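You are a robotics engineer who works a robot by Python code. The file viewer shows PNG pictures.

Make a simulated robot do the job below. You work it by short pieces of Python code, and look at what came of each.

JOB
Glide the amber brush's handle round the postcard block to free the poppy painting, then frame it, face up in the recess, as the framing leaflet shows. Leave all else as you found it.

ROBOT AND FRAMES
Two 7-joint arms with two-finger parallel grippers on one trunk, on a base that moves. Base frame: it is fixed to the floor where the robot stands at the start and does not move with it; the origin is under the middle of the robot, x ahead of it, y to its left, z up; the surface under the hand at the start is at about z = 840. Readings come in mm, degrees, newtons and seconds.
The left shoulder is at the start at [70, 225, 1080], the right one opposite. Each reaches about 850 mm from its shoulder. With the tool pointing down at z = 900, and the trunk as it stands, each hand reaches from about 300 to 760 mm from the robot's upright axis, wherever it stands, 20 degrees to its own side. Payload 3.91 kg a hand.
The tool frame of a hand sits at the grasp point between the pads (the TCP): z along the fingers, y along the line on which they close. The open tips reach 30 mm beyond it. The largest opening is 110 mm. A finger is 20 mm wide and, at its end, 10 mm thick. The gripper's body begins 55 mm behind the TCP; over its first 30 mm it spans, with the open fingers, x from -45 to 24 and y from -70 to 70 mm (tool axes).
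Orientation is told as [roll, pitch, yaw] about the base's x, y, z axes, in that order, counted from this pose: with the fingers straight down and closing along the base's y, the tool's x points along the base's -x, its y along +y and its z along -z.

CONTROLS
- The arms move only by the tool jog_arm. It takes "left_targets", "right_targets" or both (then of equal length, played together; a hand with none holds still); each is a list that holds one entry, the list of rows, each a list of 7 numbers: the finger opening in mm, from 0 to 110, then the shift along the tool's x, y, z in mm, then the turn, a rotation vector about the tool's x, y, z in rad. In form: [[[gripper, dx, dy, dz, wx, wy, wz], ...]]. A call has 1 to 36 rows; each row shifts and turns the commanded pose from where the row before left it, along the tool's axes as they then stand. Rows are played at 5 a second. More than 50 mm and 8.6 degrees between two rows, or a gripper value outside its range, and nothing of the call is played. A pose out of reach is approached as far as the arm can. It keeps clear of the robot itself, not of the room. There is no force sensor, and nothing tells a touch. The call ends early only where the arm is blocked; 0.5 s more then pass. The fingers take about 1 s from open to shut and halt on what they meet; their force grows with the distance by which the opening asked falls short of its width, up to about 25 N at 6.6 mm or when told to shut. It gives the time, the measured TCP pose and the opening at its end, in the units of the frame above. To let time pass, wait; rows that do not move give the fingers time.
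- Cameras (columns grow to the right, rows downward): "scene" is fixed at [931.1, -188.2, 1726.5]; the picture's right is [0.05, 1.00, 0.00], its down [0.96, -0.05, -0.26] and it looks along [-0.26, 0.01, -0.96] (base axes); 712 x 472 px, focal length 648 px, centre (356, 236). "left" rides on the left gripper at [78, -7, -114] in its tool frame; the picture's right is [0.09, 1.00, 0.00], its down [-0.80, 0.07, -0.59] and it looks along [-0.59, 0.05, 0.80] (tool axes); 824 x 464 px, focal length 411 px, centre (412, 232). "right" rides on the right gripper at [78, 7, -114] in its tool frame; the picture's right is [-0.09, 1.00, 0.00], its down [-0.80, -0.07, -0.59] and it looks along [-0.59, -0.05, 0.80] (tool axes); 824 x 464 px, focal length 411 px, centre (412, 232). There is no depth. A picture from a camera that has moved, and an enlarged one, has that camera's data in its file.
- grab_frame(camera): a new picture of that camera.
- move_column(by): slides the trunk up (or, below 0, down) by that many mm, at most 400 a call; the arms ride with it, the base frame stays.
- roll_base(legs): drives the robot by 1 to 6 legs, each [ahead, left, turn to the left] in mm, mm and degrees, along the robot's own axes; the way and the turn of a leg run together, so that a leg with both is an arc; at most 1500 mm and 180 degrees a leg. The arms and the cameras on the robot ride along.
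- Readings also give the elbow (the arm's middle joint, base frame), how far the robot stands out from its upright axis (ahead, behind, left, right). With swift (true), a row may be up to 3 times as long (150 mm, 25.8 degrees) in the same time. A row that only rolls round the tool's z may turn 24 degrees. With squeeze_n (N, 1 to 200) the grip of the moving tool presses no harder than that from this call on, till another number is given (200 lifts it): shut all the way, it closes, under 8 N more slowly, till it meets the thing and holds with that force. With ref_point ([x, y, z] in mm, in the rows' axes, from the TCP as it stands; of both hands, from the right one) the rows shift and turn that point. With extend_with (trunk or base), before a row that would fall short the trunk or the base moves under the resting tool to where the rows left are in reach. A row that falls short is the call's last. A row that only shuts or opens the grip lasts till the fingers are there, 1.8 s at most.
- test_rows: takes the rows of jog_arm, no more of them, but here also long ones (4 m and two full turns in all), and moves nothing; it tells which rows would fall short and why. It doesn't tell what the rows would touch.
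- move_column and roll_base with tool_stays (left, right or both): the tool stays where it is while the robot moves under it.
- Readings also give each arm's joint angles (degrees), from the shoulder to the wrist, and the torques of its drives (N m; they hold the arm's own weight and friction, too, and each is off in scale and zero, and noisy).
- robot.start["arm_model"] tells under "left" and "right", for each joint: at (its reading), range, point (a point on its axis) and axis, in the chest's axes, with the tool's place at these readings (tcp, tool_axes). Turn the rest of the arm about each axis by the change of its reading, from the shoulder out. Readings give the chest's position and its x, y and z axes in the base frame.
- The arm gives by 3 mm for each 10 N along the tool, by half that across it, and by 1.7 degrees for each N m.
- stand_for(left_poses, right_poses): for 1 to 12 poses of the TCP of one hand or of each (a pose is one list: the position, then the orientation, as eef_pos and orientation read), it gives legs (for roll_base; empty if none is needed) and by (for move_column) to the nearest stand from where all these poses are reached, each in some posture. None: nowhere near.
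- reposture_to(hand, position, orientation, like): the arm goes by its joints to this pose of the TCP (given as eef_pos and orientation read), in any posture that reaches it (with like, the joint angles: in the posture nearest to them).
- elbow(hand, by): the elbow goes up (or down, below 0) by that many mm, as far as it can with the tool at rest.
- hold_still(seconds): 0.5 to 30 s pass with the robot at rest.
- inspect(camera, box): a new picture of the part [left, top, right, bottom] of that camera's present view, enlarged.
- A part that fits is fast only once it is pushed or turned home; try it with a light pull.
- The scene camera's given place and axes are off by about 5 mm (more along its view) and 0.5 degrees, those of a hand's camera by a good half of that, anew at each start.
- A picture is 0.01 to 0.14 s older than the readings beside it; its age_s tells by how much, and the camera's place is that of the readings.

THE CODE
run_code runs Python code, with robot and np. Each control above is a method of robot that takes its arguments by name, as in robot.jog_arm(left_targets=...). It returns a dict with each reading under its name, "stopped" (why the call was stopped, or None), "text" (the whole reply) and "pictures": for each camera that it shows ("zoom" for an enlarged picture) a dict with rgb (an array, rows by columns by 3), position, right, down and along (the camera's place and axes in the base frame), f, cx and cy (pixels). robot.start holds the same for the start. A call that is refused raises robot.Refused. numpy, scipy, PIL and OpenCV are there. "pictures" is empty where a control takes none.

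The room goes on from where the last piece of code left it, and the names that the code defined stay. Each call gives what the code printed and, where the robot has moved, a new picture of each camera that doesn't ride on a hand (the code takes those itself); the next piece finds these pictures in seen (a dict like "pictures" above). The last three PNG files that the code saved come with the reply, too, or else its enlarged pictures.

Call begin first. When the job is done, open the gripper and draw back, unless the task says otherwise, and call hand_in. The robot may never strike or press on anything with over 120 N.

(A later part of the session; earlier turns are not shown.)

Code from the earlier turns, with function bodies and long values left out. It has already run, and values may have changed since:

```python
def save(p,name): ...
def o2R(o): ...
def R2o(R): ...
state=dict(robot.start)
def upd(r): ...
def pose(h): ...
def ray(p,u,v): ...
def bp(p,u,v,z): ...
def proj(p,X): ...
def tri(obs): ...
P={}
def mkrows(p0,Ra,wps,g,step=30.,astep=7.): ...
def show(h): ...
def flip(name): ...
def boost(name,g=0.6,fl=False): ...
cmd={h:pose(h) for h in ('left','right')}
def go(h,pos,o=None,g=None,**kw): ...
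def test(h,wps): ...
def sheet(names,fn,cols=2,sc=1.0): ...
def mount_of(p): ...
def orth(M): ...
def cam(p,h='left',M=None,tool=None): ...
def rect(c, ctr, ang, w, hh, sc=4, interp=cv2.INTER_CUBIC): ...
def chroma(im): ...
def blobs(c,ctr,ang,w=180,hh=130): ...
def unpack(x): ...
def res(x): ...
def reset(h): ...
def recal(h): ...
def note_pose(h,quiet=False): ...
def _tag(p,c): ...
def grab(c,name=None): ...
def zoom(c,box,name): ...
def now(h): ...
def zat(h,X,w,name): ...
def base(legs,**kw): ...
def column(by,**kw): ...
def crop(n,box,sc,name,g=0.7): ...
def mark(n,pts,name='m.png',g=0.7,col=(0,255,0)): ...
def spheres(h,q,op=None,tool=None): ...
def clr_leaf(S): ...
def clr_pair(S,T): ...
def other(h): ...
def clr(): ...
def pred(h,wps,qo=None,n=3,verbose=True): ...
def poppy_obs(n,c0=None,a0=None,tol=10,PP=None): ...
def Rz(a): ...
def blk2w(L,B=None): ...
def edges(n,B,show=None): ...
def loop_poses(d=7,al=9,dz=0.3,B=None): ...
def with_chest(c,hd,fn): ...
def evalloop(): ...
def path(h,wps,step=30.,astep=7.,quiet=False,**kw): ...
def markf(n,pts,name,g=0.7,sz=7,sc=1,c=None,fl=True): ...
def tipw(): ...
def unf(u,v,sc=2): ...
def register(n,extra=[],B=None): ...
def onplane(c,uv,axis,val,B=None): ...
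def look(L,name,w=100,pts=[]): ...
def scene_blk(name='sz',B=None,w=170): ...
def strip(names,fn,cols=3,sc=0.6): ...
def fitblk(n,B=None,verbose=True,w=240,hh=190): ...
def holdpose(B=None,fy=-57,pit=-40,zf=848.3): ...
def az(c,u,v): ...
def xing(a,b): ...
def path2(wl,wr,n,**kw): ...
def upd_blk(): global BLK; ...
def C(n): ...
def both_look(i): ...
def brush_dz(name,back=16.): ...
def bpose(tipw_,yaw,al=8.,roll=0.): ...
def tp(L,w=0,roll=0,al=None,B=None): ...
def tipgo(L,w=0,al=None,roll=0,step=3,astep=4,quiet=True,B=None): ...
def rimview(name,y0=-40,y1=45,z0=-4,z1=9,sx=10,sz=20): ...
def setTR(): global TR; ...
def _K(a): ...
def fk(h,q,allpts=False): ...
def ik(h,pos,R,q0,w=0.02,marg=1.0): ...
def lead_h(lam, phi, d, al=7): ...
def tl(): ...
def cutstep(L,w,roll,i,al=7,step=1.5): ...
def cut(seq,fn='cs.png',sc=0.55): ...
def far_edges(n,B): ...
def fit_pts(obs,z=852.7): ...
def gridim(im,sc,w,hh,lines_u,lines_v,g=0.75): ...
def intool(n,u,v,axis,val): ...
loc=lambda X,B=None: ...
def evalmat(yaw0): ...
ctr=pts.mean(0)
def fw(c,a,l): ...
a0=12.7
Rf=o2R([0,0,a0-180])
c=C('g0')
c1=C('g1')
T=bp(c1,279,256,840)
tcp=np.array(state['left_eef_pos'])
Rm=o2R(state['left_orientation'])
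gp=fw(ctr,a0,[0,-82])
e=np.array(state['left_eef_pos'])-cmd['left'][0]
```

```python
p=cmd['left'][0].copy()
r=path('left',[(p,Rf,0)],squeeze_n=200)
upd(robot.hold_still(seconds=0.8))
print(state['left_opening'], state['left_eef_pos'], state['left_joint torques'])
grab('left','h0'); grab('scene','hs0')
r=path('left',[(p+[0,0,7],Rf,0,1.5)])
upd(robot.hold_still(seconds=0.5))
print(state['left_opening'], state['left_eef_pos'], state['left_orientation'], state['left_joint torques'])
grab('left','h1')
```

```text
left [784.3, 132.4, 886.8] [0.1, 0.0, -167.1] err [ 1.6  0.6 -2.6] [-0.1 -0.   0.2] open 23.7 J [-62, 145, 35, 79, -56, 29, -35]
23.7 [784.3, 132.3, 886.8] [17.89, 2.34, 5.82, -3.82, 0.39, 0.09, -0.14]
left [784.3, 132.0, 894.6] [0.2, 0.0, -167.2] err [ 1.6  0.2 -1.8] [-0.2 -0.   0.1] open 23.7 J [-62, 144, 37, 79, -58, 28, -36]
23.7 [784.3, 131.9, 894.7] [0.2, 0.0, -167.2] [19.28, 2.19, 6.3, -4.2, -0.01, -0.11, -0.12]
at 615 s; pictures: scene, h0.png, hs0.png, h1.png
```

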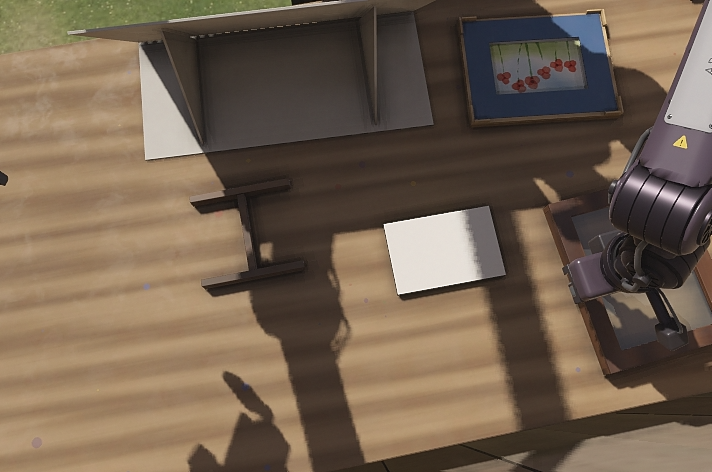

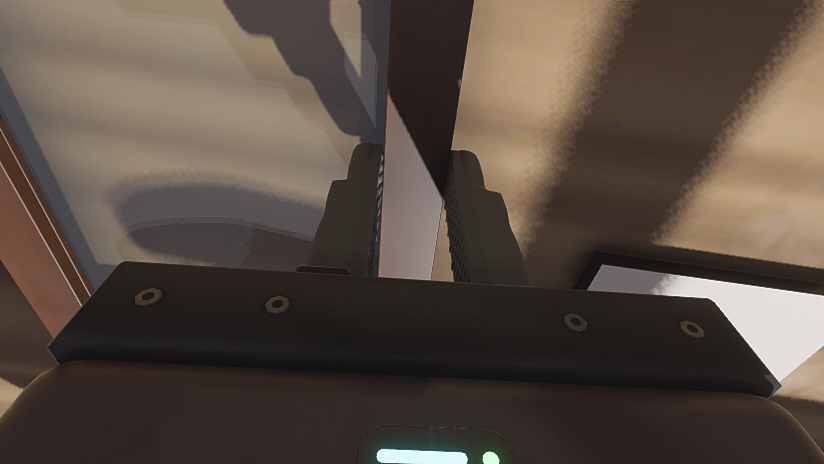

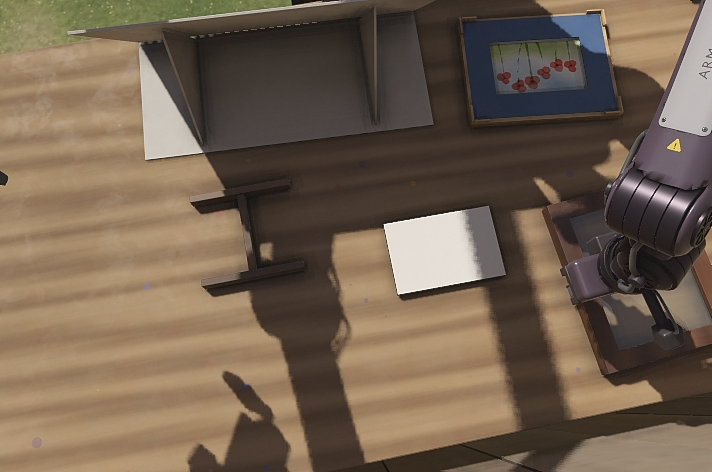

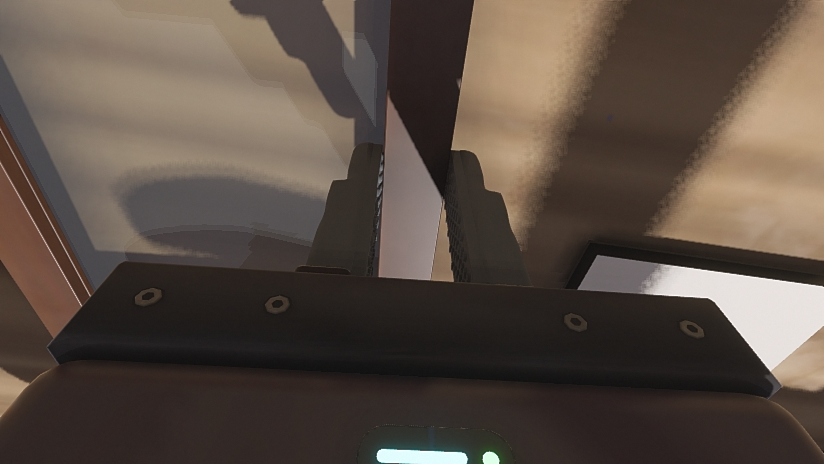

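```python
def edgeprof(n,v=200,u0=0,u1=110):
    im=P[n]['rgb'].astype(float)[v-2:v+3,u0:u1].mean(0)
    g=np.abs(np.diff(im,axis=0)).sum(1)
    idx=[i for i in range(1,len(g)-1) if g[i]>g[i-1] and g[i]>=g[i+1] and g[i]>18]
    return [round(u0+i+1+ (g[i+1]-g[i-1])/(2*(2*g[i]-g[i-1]-g[i+1])),1) for i in idx]
upd(robot.hold_still(seconds=4))
grab('left','h2')
for n in ('h0','h1','h2'): print(n,edgeprof(n,200),edgeprof(n,290))
zoom('scene',[525,160,712,284],'f1')
zoom('scene',[540,275,712,389],'f2')
```

```text
h0 [np.float64(20.0), np.float64(23.0), np.float64(37.2), np.float64(40.0), np.float64(66.4)] [np.float64(21.3), np.float64(71.1), np.float64(74.0), np.float64(85.9), np.float64(88.5), np.float64(93.0), np.float64(95.1), np.float64(97.3)]
h1 [np.float64(20.0), np.float64(23.0), np.float64(37.2), np.float64(40.0), np.float64(71.6)] [np.float64(21.2), np.float64(71.1), np.float64(74.0), np.float64(85.9), np.float64(88.5), np.float64(93.1), np.float64(95.1), np.float64(97.1)]
h2 [np.float64(20.1), np.float64(23.0), np.float64(37.3), np.float64(40.1), np.float64(71.6)] [np.float64(21.7), np.float64(71.2), np.float64(74.0), np.float64(86.0), np.float64(88.5), np.float64(95.1), np.float64(97.4)]
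at 619 s; pictures: scene, h2.png, f1.png, f2.png
```

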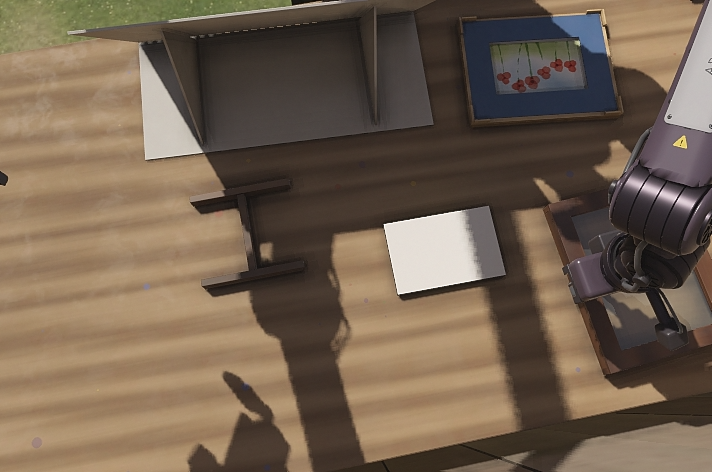

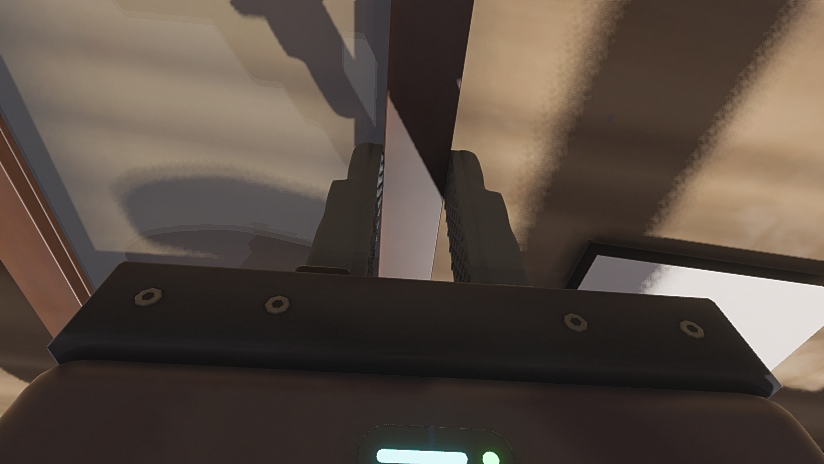

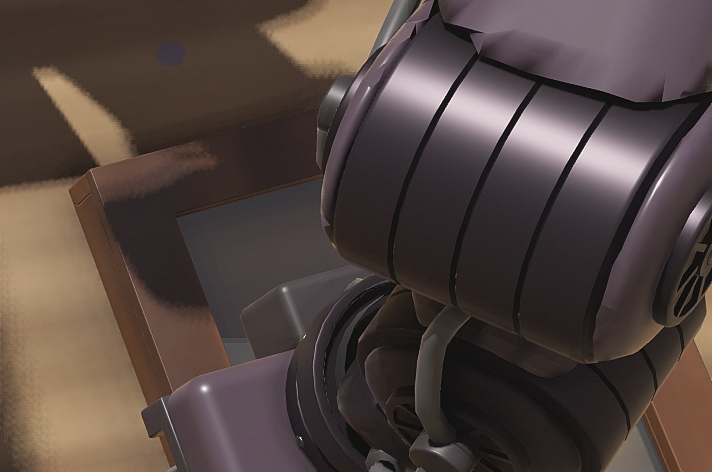

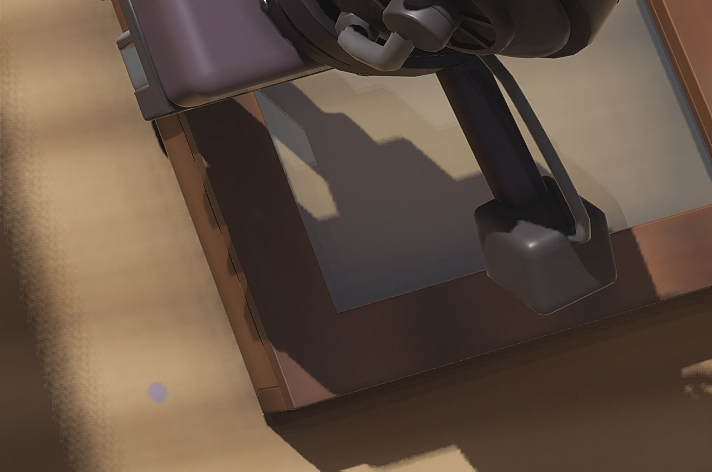

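```python
zoom('scene',[445,5,635,131],'bk0')
def FP(c,a,z): return ([*fw(c,a,[0,-82]),z],o2R([0,0,a-180]))
W=[FP(ctr,a0,924)]
for t in (0.25,0.5,0.75,1):
    W.append(FP(ctr+(np.array([640,150])-ctr)*t, a0+(91.2-a0)*t, 924))
pred('left',W+[FP([451,112],91.2,924),FP([451,112],91.2,888)])
r=path('left',W[:1],step=5)
r=path('left',W[1:],step=10,astep=3)
grab('left','h3'); print(edgeprof('h3',200),edgeprof('h3',290))
```

```text
[783. 132. 924.] [   0.    0. -167.] err 0.0 [-59, 145, 37, 79, -61, 31, -37] leaf (150, 2) pair (330, (0, 0))
[777. 127. 924.] [   0.    0. -148.] err 0.0 [-60, 143, 41, 80, -64, 28, -18] leaf (153, 2) pair (330, (0, 0))
[767. 130. 924.] [   0.    0. -128.] err 0.0 [-61, 140, 44, 82, -67, 25, 0] leaf (155, 2) pair (330, (0, 0))
[749. 140. 924.] [   0.    0. -108.] err 0.0 [-60, 135, 46, 86, -70, 22, 19] leaf (157, 1) pair (330, (0, 0))
[722. 152. 924.] [  0.   0. -89.] err 0.0 [-59, 128, 48, 92, -72, 18, 38] leaf (161, 1) pair (330, (0, 0))
[533. 114. 924.] [  0.   0. -89.] err 0.0 [-34, 102, 35, 137, -83, 7, 56] leaf (107, 18) pair (330, (0, 0))
[533. 114. 888.] [  0.   0. -89.] err 0.0 [-40, 103, 32, 135, -77, 1, 55] leaf (107, 18) pair (330, (0, 0))
left [785.4, 131.2, 923.3] [0.2, 0.0, -167.2] err [ 2.7 -0.6 -0.7] [-0.2 -0.   0.1] open 23.7 J [-58, 144, 36, 80, -60, 31, -37]
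left [723.7, 152.2, 923.3] [-0.2, -0.2, -89.1] err [ 1.7  0.5 -0.7] [-0.2  0.2 -0.3] open 23.7 J [-54, 131, 40, 94, -67, 21, 40]
[np.float64(45.9)] [np.float64(93.1), np.float64(96.4), np.float64(97.8)]
at 627 s; pictures: scene, bk0.png, h3.png
```

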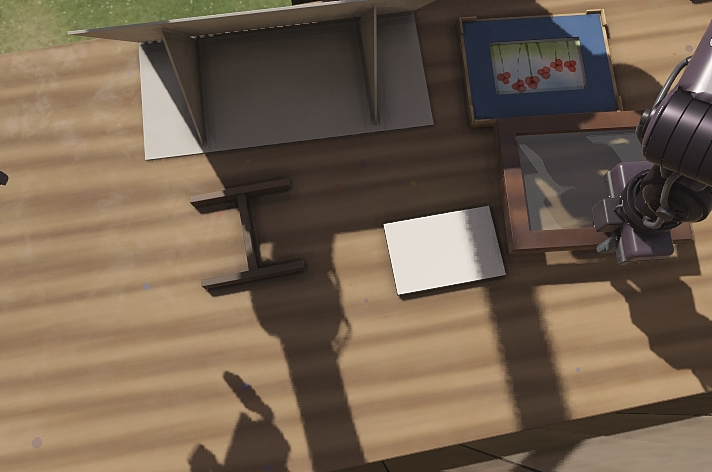

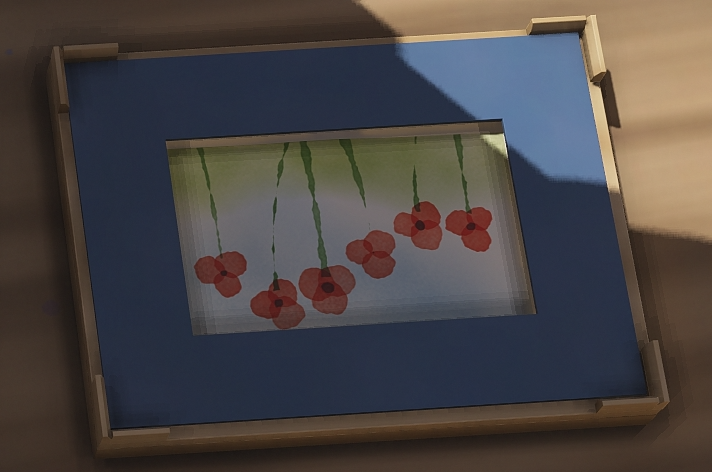

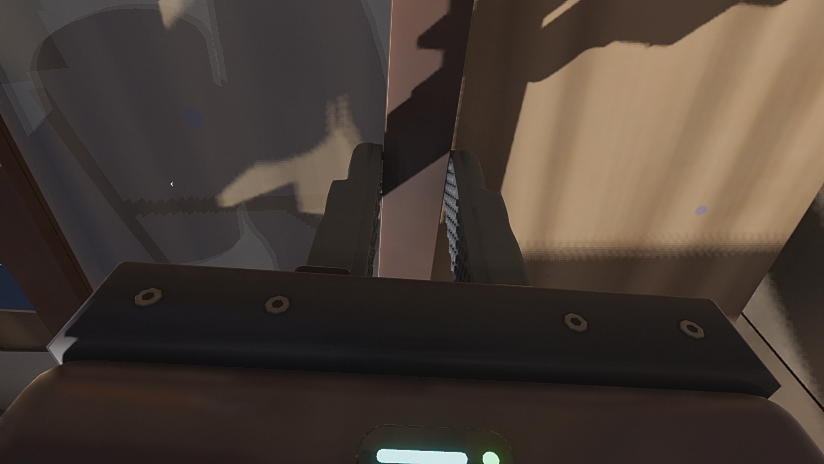

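```python
from PIL import Image, ImageDraw
def crops(n,ctrs,fn,h=35,sc=6,g=0.7,pts=None):
    im=P[n]['rgb']; out=[]
    im2=(255*(im/255.)**g).astype(np.uint8)
    I0=Image.fromarray(im2)
    for (u,v) in ctrs:
        t=I0.crop((u-h,v-h,u+h,v+h)).resize((2*h*sc,2*h*sc),Image.BICUBIC)
        d=ImageDraw.Draw(t)
        for k in range(-h+5,h,10):
            d.line([((k+h)*sc,0),((k+h)*sc,6)],fill=(255,255,0)); d.text(((k+h)*sc-8,7),str(u+k),fill=(255,255,0))
            d.line([(0,(k+h)*sc),(6,(k+h)*sc)],fill=(255,255,0)); d.text((8,(k+h)*sc-5),str(v+k),fill=(255,255,0))
        if pts is not None:
            for (a,b) in pts:
                x,y=(a-u+h)*sc,(b-v+h)*sc
                d.ellipse([x-2,y-2,x+2,y+2],fill=(0,255,0))
        out.append(t)
    n_=len(out); cols=2; rows=(n_+1)//2; S=2*h*sc
    M=Image.new('RGB',(cols*S,rows*S))
    for i,t in enumerate(out): M.paste(t,((i%2)*S,(i//2)*S))
    M.save(fn)
cb=C('bk0')
def bpts(c,a):
    o=[]
    for sx in (-1,1):
        for sy in (-1,1):
            for z in (840,853,861): o.append([*fw(c,a,[85*sx,110*sy]),z])
    return np.array(o)
pp=[proj(cb,X) for X in bpts([449.5,112],1.2)]
crops('bk0',[(60,60),(585,35),(105,435),(650,405)],'c1.png',pts=pp)
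zoom('scene',[485,100,712,265],'fr0')
```

```text
at 627 s; pictures: c1.png, fr0.png
```

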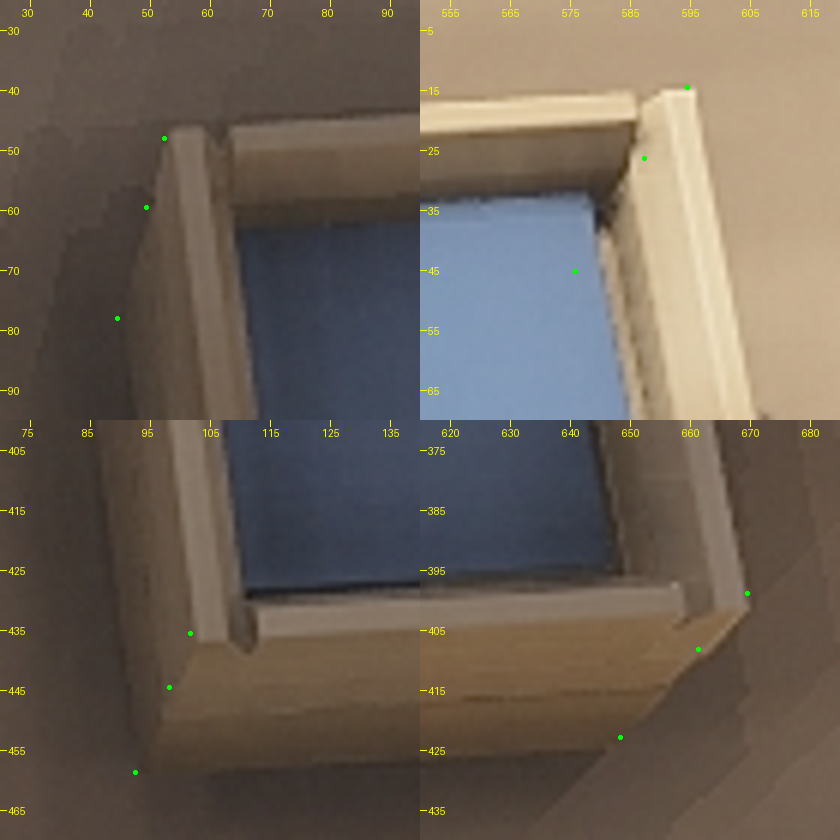

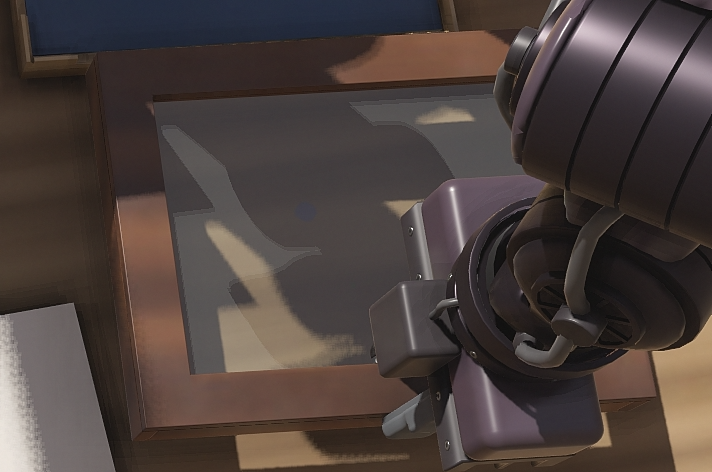

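```python
G=np.array([bp(cb,u,v,861)[:2] for u,v in [(53.5,46),(595.8,14.8),(103,436.8),(669.8,401.3)]])
print(G.round(1), G.mean(0))
d=(G[1]-G[0]+G[3]-G[2])/2; e=(G[2]-G[0]+G[3]-G[1])/2
print(np.linalg.norm(d),np.linalg.norm(e),np.degrees(np.arctan2(d[1],d[0])),np.degrees(np.arctan2(e[1],e[0])))
print(bp(cb,94,458.7,840).round(1),bp(cb,655.5,424.8,840).round(1))
Mw=np.array([bp(cb,u,v,855)[:2] for u,v in [(165.5,140.5),(502.5,119),(192,335),(537,314)]]); print('matwin',Mw.round(1),Mw.mean(0))
cf=C('fr0'); zt=state['left_eef_pos'][2]-21.8
for u,v in [(97,53),(146,428),(657,398),(152,95),(191,374)]: print(bp(cf,u,v,zt).round(1))
crops('fr0',[(110,60),(145,425),(655,395),(185,370)],'c1.png')
```

```text
[[366.    0.8]
 [362.4 220.7]
 [537.4   4.3]
 [533.3 223.7]] [449.77753938 112.36324161]
219.68748428619944 171.1249306487871 91.00781502220886 1.0807103717932156
[536.9   4.4 840. ] [533.2 226.5 840. ]
matwin [[407.3  42.9]
 [404.2 179. ]
 [493.2  44.5]
 [490.8 180.5]] [448.84790241 111.71330328]
[553.1  29.5 901.5]
[738.6  32.  901.5]
[736.  265.7 901.5]
[576.1  53.3 901.5]
[714.3  55.4 901.5]
at 627 s; pictures: c1.png
```

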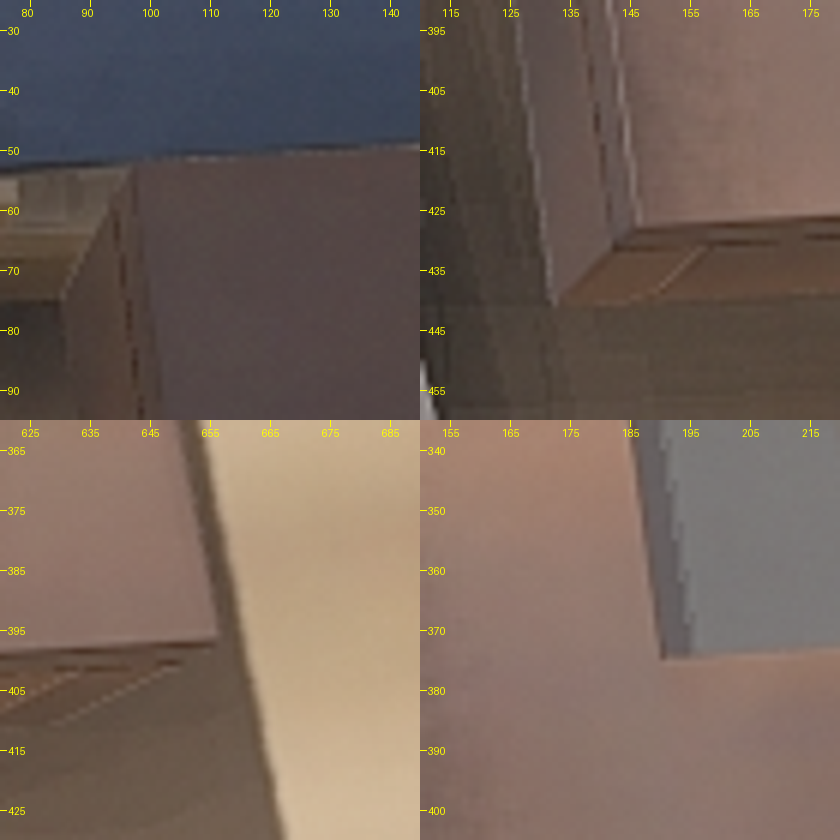

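```python
def crops2(n,ctrs,fn,h=35,sc=6,pts=None):
    im=P[n]['rgb'].astype(float); out=[]
    import cv2
    for (u,v) in ctrs:
        t=im[max(v-h,0):v+h,max(u-h,0):u+h]
        t=cv2.GaussianBlur(t,(0,0),0.6)
        lo,hi=np.percentile(t,1),np.percentile(t,97)
        t=np.clip((t-lo)/(hi-lo),0,1)**0.7*255
        T=Image.new('RGB',(2*h,2*h)); T.paste(Image.fromarray(t.astype(np.uint8)),(max(h-u,0),max(h-v,0)))
        t=T.resize((2*h*sc,2*h*sc),Image.BICUBIC); d=ImageDraw.Draw(t)
        for k in range(-h+5,h,10):
            d.line([((k+h)*sc,0),((k+h)*sc,6)],fill=(255,255,0)); d.text(((k+h)*sc-8,7),str(u+k),fill=(255,255,0))
            d.line([(0,(k+h)*sc),(6,(k+h)*sc)],fill=(255,255,0)); d.text((8,(k+h)*sc-5),str(v+k),fill=(255,255,0))
        if pts is not None:
            for (a,b) in pts:
                x,y=(a-u+h)*sc,(b-v+h)*sc; d.ellipse([x-2,y-2,x+2,y+2],fill=(0,255,0))
        out.append(t)
    S=2*h*sc; M=Image.new('RGB',(2*S,((len(out)+1)//2)*S))
    for i,t in enumerate(out): M.paste(t,((i%2)*S,(i//2)*S))
    M.save(fn)
crops2('bk0',[(60,70),(170,435),(105,435),(645,410)],'c1.png')
crops2('z3',[(340,290),(630,240)],'c2.png',h=110,sc=2)
crops2('z4',[(380,230),(140,230)],'c3.png',h=110,sc=2)
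```

```text
at 627 s; pictures: c1.png, c2.png, c3.png
```

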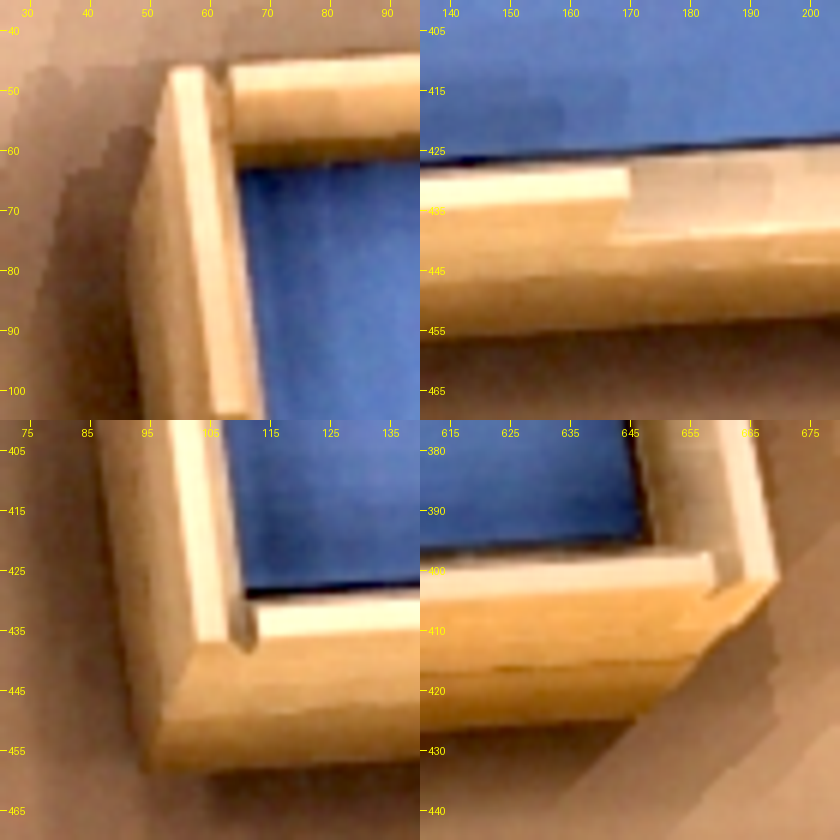

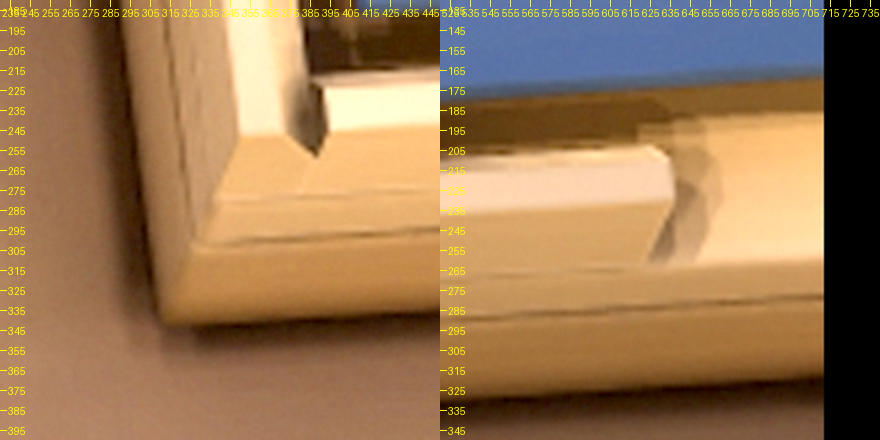

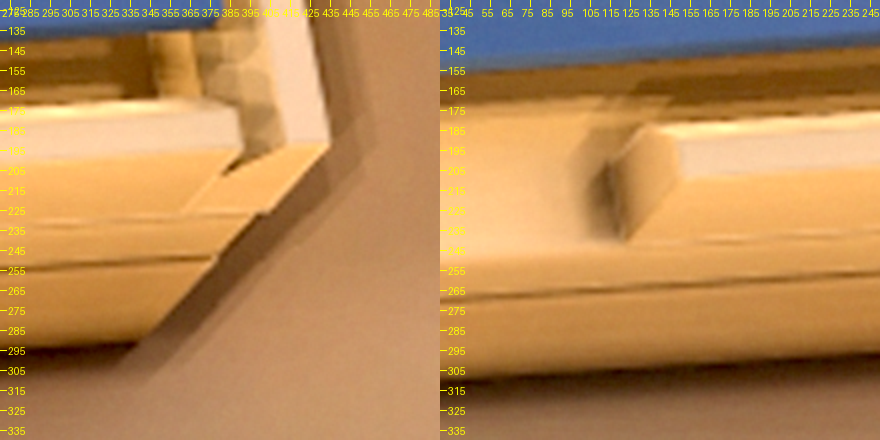

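```python
import cv2
from scipy.ndimage import map_coordinates
def prof(n,c0,a,z,side,span,rng=(-12,12),st=0.2):
    # profile across an edge in the local frame; side: ('x',val) or ('y',val)
    cam=C(n); im=P[n]['rgb'].astype(float)
    offs=np.arange(rng[0],rng[1],st); out=[]
    for o in offs:
        L=[(side[1]+o,t) if side[0]=='x' else (t,side[1]+o) for t in np.linspace(*span,25)]
        uv=np.array([proj(cam,np.array([*fw(c0,a,l),z])) for l in L])
        out.append([map_coordinates(im[...,k],[uv[:,1]-0.5,uv[:,0]-0.5],order=1).mean() for k in range(3)])
    return offs+side[1],np.array(out)
def peaks(x,p,th=2.0):
    g=np.abs(np.gradient(p,axis=0)).sum(1)
    return [(round(x[i],1),round(g[i],1)) for i in range(1,len(g)-1) if g[i]>g[i-1] and g[i]>=g[i+1] and g[i]>th]
for side,span in [(('x',85),(-70,0)),(('x',85),(0,70)),(('x',-85),(-70,0)),(('x',-85),(0,70)),(('y',110),(-40,40)),(('y',-110),(-40,40))]:
    x,p=prof('bk0',[450,112.3],1.05,853,side,span); print(side,span,[(float(a),float(b)) for a,b in peaks(x,p)])
```

```text
('x', 85) (-70, 0) [(78.2, 31.5), (78.8, 42.6), (81.0, 3.8), (82.2, 2.6), (84.2, 9.9), (84.8, 20.2), (86.0, 3.6), (87.2, 14.6), (88.0, 3.7), (89.2, 2.8), (90.8, 12.1), (91.4, 2.1), (95.4, 2.1), (96.0, 2.9)]
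('x', 85) (0, 70) [(78.0, 32.5), (78.8, 44.9), (80.8, 3.8), (82.2, 3.3), (84.2, 9.8), (84.8, 23.5), (86.0, 3.3), (87.0, 10.3), (88.0, 3.4), (89.2, 2.6), (90.8, 10.9), (91.4, 2.2), (96.0, 2.9)]
('x', -85) (-70, 0) [(-94.4, 5.9), (-93.4, 3.8), (-90.4, 2.1), (-87.0, 7.7), (-86.2, 38.9), (-85.6, 7.9), (-83.2, 21.3)]
('x', -85) (0, 70) [(-94.4, 3.6), (-93.4, 2.8), (-90.2, 2.4), (-86.8, 8.6), (-86.2, 56.0), (-85.4, 10.3), (-83.2, 43.2)]
('y', 110) (-40, 40) [(105.4, 49.3), (109.4, 8.0), (110.0, 78.9), (110.8, 28.1), (115.4, 7.3), (118.0, 2.3), (119.4, 2.6)]
('y', -110) (-40, 40) [(-119.8, 2.4), (-118.2, 2.6), (-113.4, 3.0), (-112.8, 8.1), (-111.2, 4.0), (-109.6, 33.6), (-109.0, 12.2), (-107.0, 2.6), (-105.2, 35.0), (-104.6, 19.2)]
at 627 s; pictures: none, as the robot has not moved
```

```python
TB=np.array([449.3,112.5]); aB=91.05
p=cmd['left'][0].copy(); R_=cmd['left'][1].copy(); print(p,R2o(R_))
Rn=o2R([0,0,-88.6])
pt=np.array([p[0]-195.2+1.0,p[1]-35.1+0.3,924])
r=path('left',[(pt,Rn)],step=9)
upd(robot.hold_still(seconds=0.5))
grab('left','h4')
zoom('scene',[445,0,660,143],'fr1')
```

```text
[721.98201604 151.71727843 924.        ] [  0.    0.  -88.8]
left [530.3, 115.8, 923.4] [-0.3, -0.2, -89.1] err [ 2.5 -1.1 -0.6] [-0.2  0.3 -0.5] open 23.7 J [-14, 112, 10, 139, -71, 11, 57]
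at 632 s; pictures: scene, h4.png, fr1.png
```

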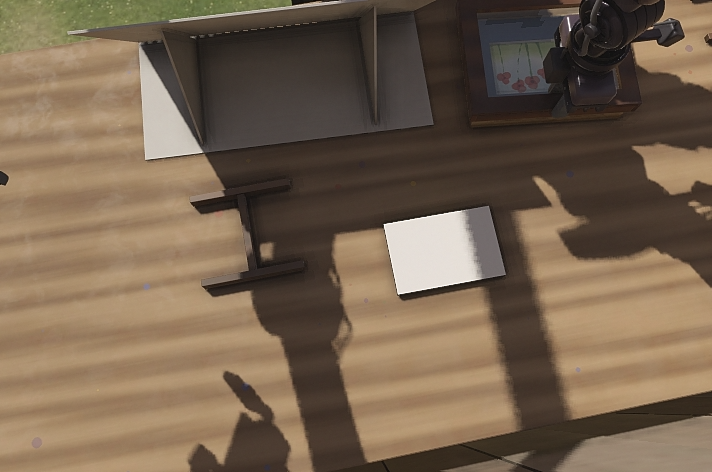

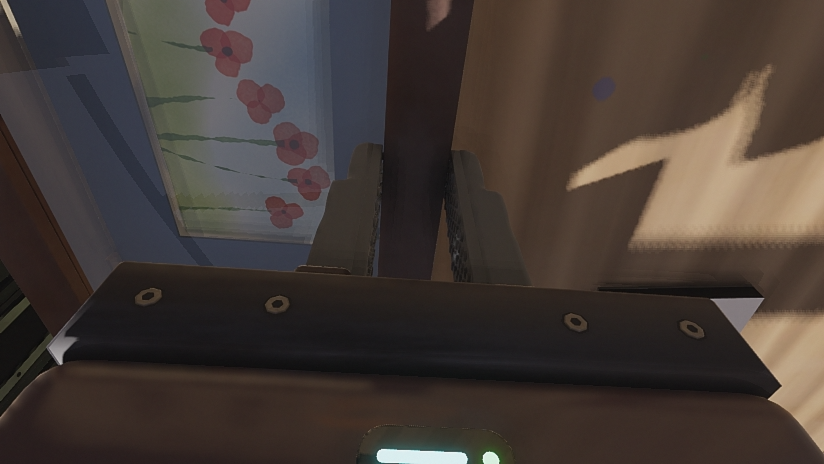

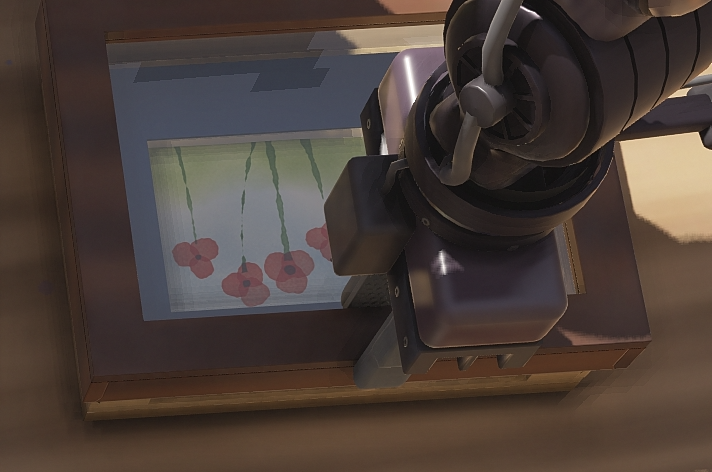

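```python
pt[2]=912.5; pt[0]-=1.5; pt[1]+=0.8
r=path('left',[(pt,Rn)],step=3)
upd(robot.hold_still(seconds=0.5))
zoom('scene',[445,0,660,143],'fr1')
def fmeas(n):
    zt=state['left_eef_pos'][2]-21.8
    print('zt',zt)
    for side,span in [(('x',92.7),(-110,-50)),(('x',92.7),(85,112)),(('x',69),(-85,-40)),(('x',-69),(-85,-20)),(('y',117.3),(10,85)),(('y',94),(45,65)),(('y',-117.3),(-60,0)),(('y',-117.3),(20,85)),(('y',-94),(-60,0)),(('y',-94),(10,60))]:
        x,p_=prof(n,TB,1.05,zt,side,span,rng=(-6,6)); print(side,span,[(float(a),float(b)) for a,b in peaks(x,p_,1.5)])
fmeas('fr1')
crops2('fr1',[(95,390),(630,360),(105,45),(580,295)],'c1.png')
```

```text
left [527.9, 117.9, 912.0] [0.0, -0.2, -88.6] err [ 1.6  0.2 -0.5] [-0.2 -0.   0. ] open 23.7 J [-15, 111, 9, 139, -70, 8, 57]
zt 890.4000000000001
('x', 92.7) (-110, -50) [(91.3, 5.8), (91.9, 3.2), (94.1, 12.5), (94.7, 10.8)]
('x', 92.7) (85, 112) [(90.9, 6.3), (91.5, 6.1), (93.7, 12.2), (94.3, 17.2), (95.3, 1.7)]
('x', 69) (-85, -40) [(67.6, 37.2)]
('x', -69) (-85, -20) [(-71.6, 2.2), (-68.2, 1.7), (-67.4, 9.4), (-66.8, 10.8), (-66.2, 2.3), (-65.4, 12.5)]
('y', 117.3) (10, 85) [(111.9, 4.2), (113.3, 2.6), (113.7, 2.7), (117.3, 4.5), (117.9, 30.3), (120.9, 16.4)]
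('y', 94) (45, 65) [(89.8, 10.5), (91.0, 29.9), (91.6, 32.4), (92.2, 4.3), (94.2, 23.5)]
('y', -117.3) (-60, 0) [(-122.7, 3.1), (-118.9, 12.4), (-118.3, 14.3), (-117.3, 7.9), (-116.7, 9.4)]
('y', -117.3) (20, 85) [(-122.9, 9.7), (-122.3, 3.3), (-119.1, 1.6), (-118.5, 13.9), (-117.9, 11.9), (-117.1, 3.5), (-116.5, 7.5)]
('y', -94) (-60, 0) [(-93.4, 32.4)]
('y', -94) (10, 60) [(-93.2, 35.5)]
at 634 s; pictures: scene, fr1.png, c1.png
```

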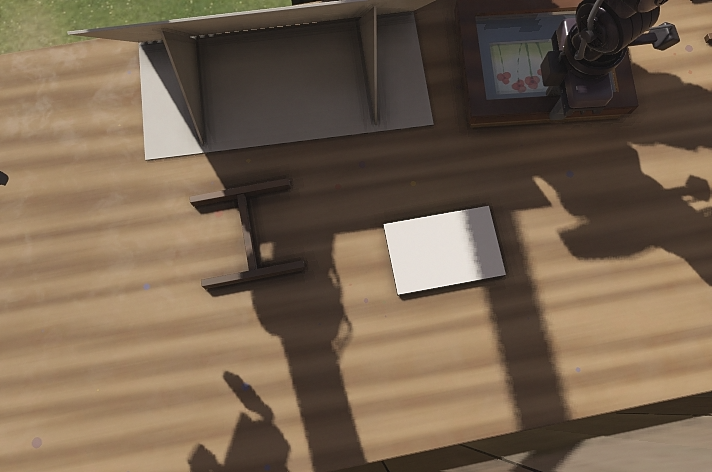

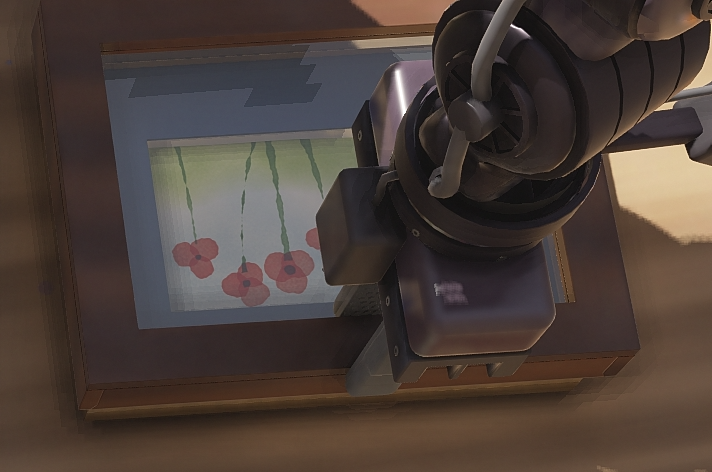

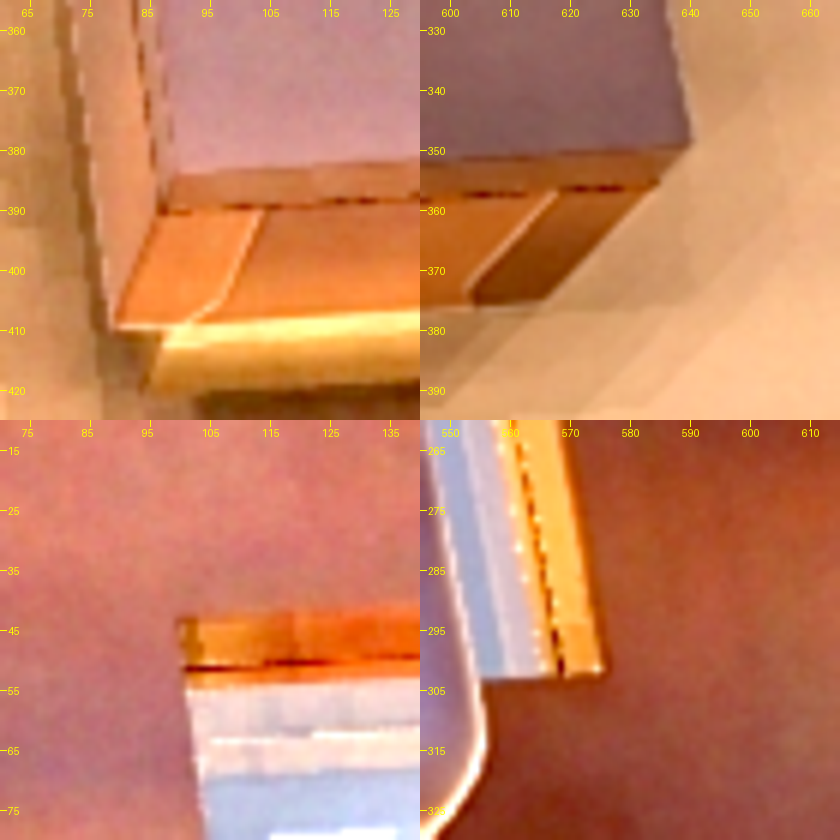

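```python
Rn=o2R([0,0,-88.7])
pt=pt+[2.0,-0.5,-3.5]
r=path('left',[(pt,Rn)],step=1.5)
upd(robot.hold_still(seconds=0.5))
def fm2(n='fr1',dz=0):
    zoom('scene',[445,0,660,143],n)
    zt=state['left_eef_pos'][2]-21.8+dz
    o={}
    for k,side,span,rg in [('xo_r',('x',92.7),(-110,-50),(-4,4)),('xo_l',('x',92.7),(85,112),(-4,4)),('xi',('x',69),(-85,-40),(-4,4)),('xn',('x',-69),(-85,-20),(-4,4)),('yl',('y',117.3),(10,85),(-3,3)),('yli',('y',94),(45,65),(-2,3)),('yr_n',('y',-94),(-60,0),(-4,4)),('yr_f',('y',-94),(10,60),(-4,4))]:
        x,p_=prof(n,TB,1.05,zt,side,span,rng=rg); o[k]=[(float(a),float(b)) for a,b in peaks(x,p_,1.8)]
    print('tcp',state['left_eef_pos'],state['left_orientation']); 
    for k in o: print(' ',k,o[k])
fm2()
grab('left','h5'); print(edgeprof('h5',200),edgeprof('h5',290))
```

```text
left [529.2, 116.4, 907.7] [0.0, -0.2, -88.7] err [ 0.9 -0.8 -1.3] [-0.2 -0.  -0. ] open 23.7 J [-17, 112, 9, 138, -69, 8, 56]
tcp [529.4, 116.4, 907.6] [0.0, -0.2, -88.5]
  xo_r [(93.5, 5.4), (93.9, 2.6), (96.1, 11.9)]
  xo_l [(93.1, 6.1), (93.7, 6.8), (95.9, 13.0)]
  xi [(69.8, 35.7)]
  xn [(-69.6, 2.1), (-69.2, 2.0), (-66.0, 2.1)]
  yl [(117.5, 4.9), (118.1, 27.9)]
  yli [(92.4, 5.8), (93.8, 2.4), (94.6, 25.9)]
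  yr_n [(-93.2, 33.0)]
  yr_f [(-93.0, 34.9)]
[np.float64(45.9)] [np.float64(21.4), np.float64(89.0), np.float64(92.9), np.float64(95.3), np.float64(97.0)]
at 635 s; pictures: scene, fr1.png, h5.png
```

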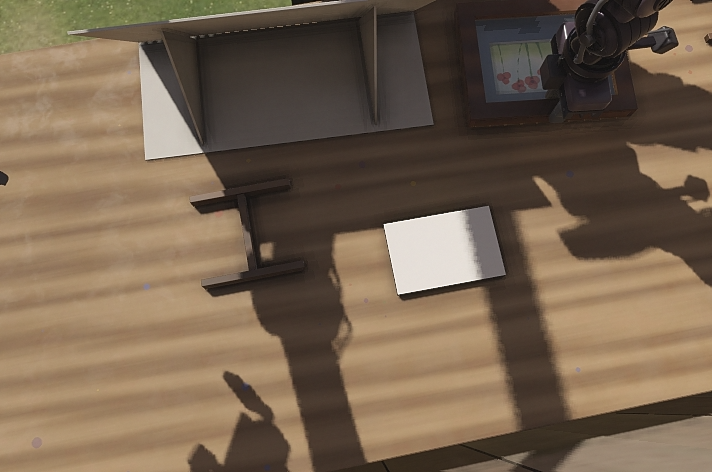

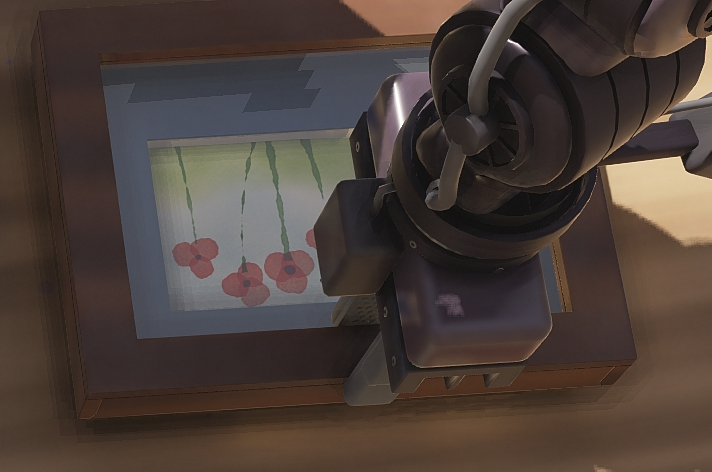

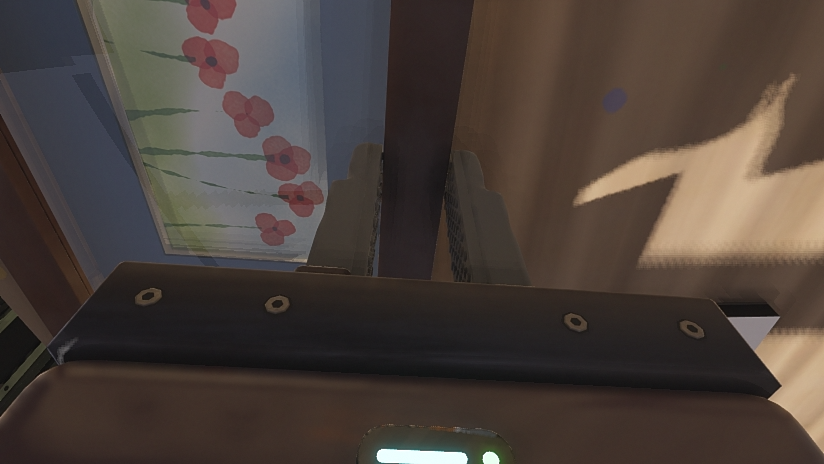

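```python
pt=pt+[0,-0.6,0]
ref=P['h5']['rgb'].astype(np.float32).mean(2)
def tilt(n):
    # shift of the opposite border's edges in the hand picture
    im=P[n]['rgb'].astype(float)
    r_=(im[...,0]-im[...,2])
    v=200; s=r_[v-6:v+7]
    # shear-correct
    row=np.mean([np.interp(np.arange(15,70)+ (k-6)*0.565,np.arange(824),s[k]) for k in range(13)],0)
    g=np.gradient(row); i=np.argmin(g[10:40])+10
    return round(15+i+(g[i-1]-g[i+1])/(2*(g[i-1]-2*g[i]+g[i+1])),2)
print('ref',tilt('h0'),tilt('h2'),tilt('h5'))
for k in range(3):
    pt[2]-=2
    r=path('left',[(pt,Rn)],step=1.0,quiet=True)
    grab('left','h6'); print(pt[2],state['left_eef_pos'],state['left_orientation'],tilt('h6'),state['left_joint torques'])
    if state['left_eef_pos'][2]-pt[2]>1.0: break
fm2()
```

```text
ref 45.12 45.17 45.34
907.0 [530.2, 116.2, 906.6] [0.0, -0.1, -88.7] 45.69 [6.89, 7.45, 5.34, -1.02, -0.14, 0.45, -0.09]
905.0 [528.4, 116.0, 903.5] [0.2, 0.0, -88.6] 46.04 [7.76, 7.23, 5.82, -1.12, -0.19, 0.34, -0.13]
903.0 [529.6, 116.0, 901.6] [0.1, 0.0, -88.6] 45.98 [8.22, 7.58, 6.47, -1.18, 0.02, 0.08, -0.16]
tcp [529.6, 116.0, 901.6] [0.1, 0.0, -88.6]
  xo_r [(93.1, 6.8), (93.7, 2.9), (95.9, 13.6)]
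  xo_l [(92.9, 7.4), (93.3, 4.8), (94.9, 1.9), (95.5, 15.0), (96.1, 18.4)]
  xi [(69.6, 33.5)]
  xn [(-70.0, 2.1), (-69.4, 4.2), (-65.6, 5.2)]
  yl [(115.5, 1.9), (116.3, 4.4), (116.9, 24.3), (117.7, 4.5), (119.3, 7.0)]
  yli [(92.6, 4.0), (93.4, 26.8)]
  yr_n [(-94.4, 32.0)]
  yr_f [(-94.2, 32.7)]
at 637 s; pictures: scene, h6.png, fr1.png
```

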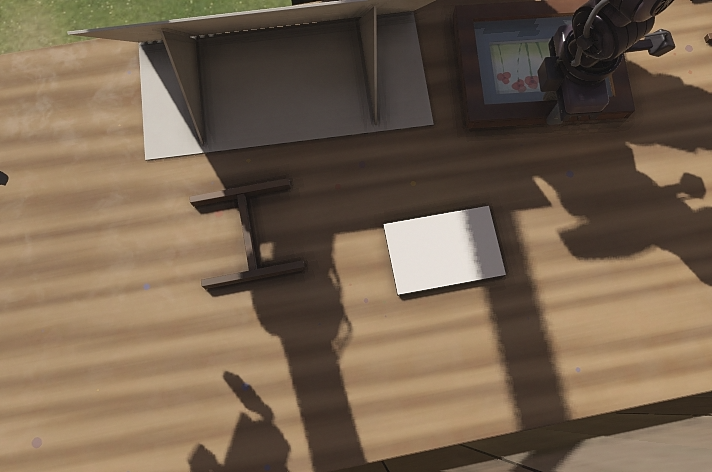

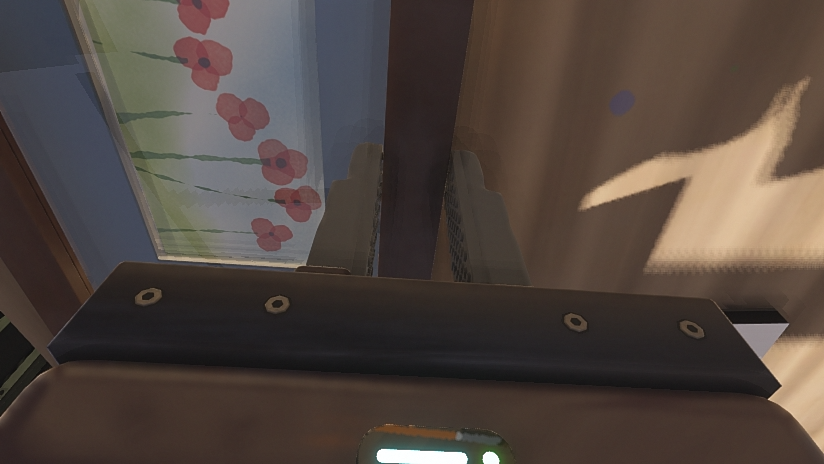

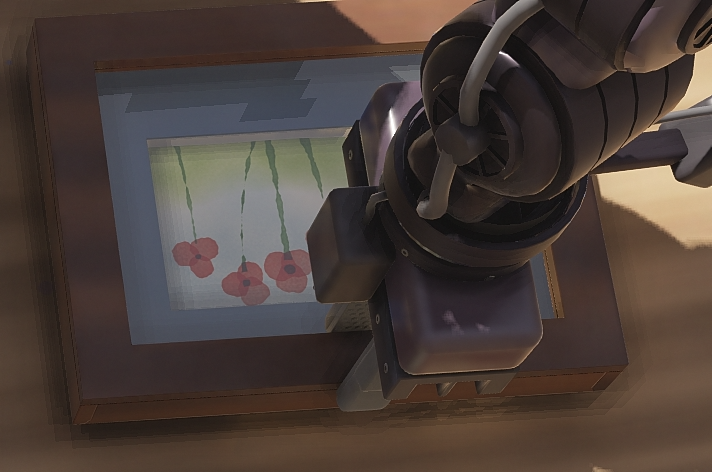

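```python
pt[1]+=0.2
while pt[2]>888.6:
    pt[2]=max(pt[2]-2,888.5)
    r=path('left',[(pt,Rn)],step=1.0,quiet=True)
    grab('left','h6'); print(pt[2],state['left_eef_pos'],state['left_orientation'],tilt('h6'),state['left_joint torques'])
    if state['left_eef_pos'][2]-pt[2]>0.8: break
fm2()
```

```text
901.0 [530.1, 116.0, 900.3] [0.1, 0.0, -88.6] 46.29 [8.67, 7.1, 6.13, -1.05, -0.07, 0.14, -0.16]
899.0 [529.3, 116.6, 896.8] [0.2, 0.0, -88.6] 46.06 [8.01, 6.67, 5.78, -0.74, 0.0, 0.07, -0.07]
897.0 [529.0, 115.8, 895.4] [0.2, 0.0, -88.6] 46.05 [7.3, 7.61, 6.05, -0.29, -0.08, 0.22, -0.11]
895.0 [529.5, 116.6, 893.9] [0.1, -0.1, -88.6] 46.05 [8.3, 7.21, 5.77, -0.86, -0.4, 0.02, -0.16]
893.0 [527.9, 116.7, 891.3] [0.1, 0.0, -88.6] 45.99 [8.38, 6.84, 5.51, -0.09, -0.17, 0.17, -0.16]
891.0 [528.7, 117.3, 889.8] [-0.1, -0.1, -88.5] 46.49 [8.28, 6.88, 5.84, -0.97, -0.2, -0.07, -0.26]
889.0 [528.7, 117.3, 889.7] [-0.1, -0.1, -88.5] 46.45 [6.54, 6.92, 5.32, -0.4, 0.38, 0.13, -0.13]
888.5 [528.7, 117.3, 889.7] [-0.1, -0.1, -88.5] 46.45 [5.87, 6.5, 4.78, -0.74, 0.71, 0.01, -0.22]
tcp [528.7, 117.3, 889.7] [-0.1, -0.1, -88.5]
  xo_r [(92.1, 7.8), (94.7, 10.9), (95.3, 9.9)]
  xo_l [(91.5, 9.2), (92.1, 2.8), (94.1, 11.6), (94.7, 14.0), (95.3, 2.2)]
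  xi [(68.4, 31.6)]
  xn [(-71.6, 2.0), (-70.8, 11.0), (-68.0, 1.9), (-67.2, 7.6), (-66.6, 9.6)]
  yl [(117.5, 3.9), (118.1, 17.4), (118.7, 4.2)]
  yli [(92.4, 3.7), (93.0, 4.2), (94.4, 7.0)]
  yr_n [(-93.6, 30.6)]
  yr_f [(-93.2, 27.9)]
at 643 s; pictures: scene, h6.png, fr1.png
```

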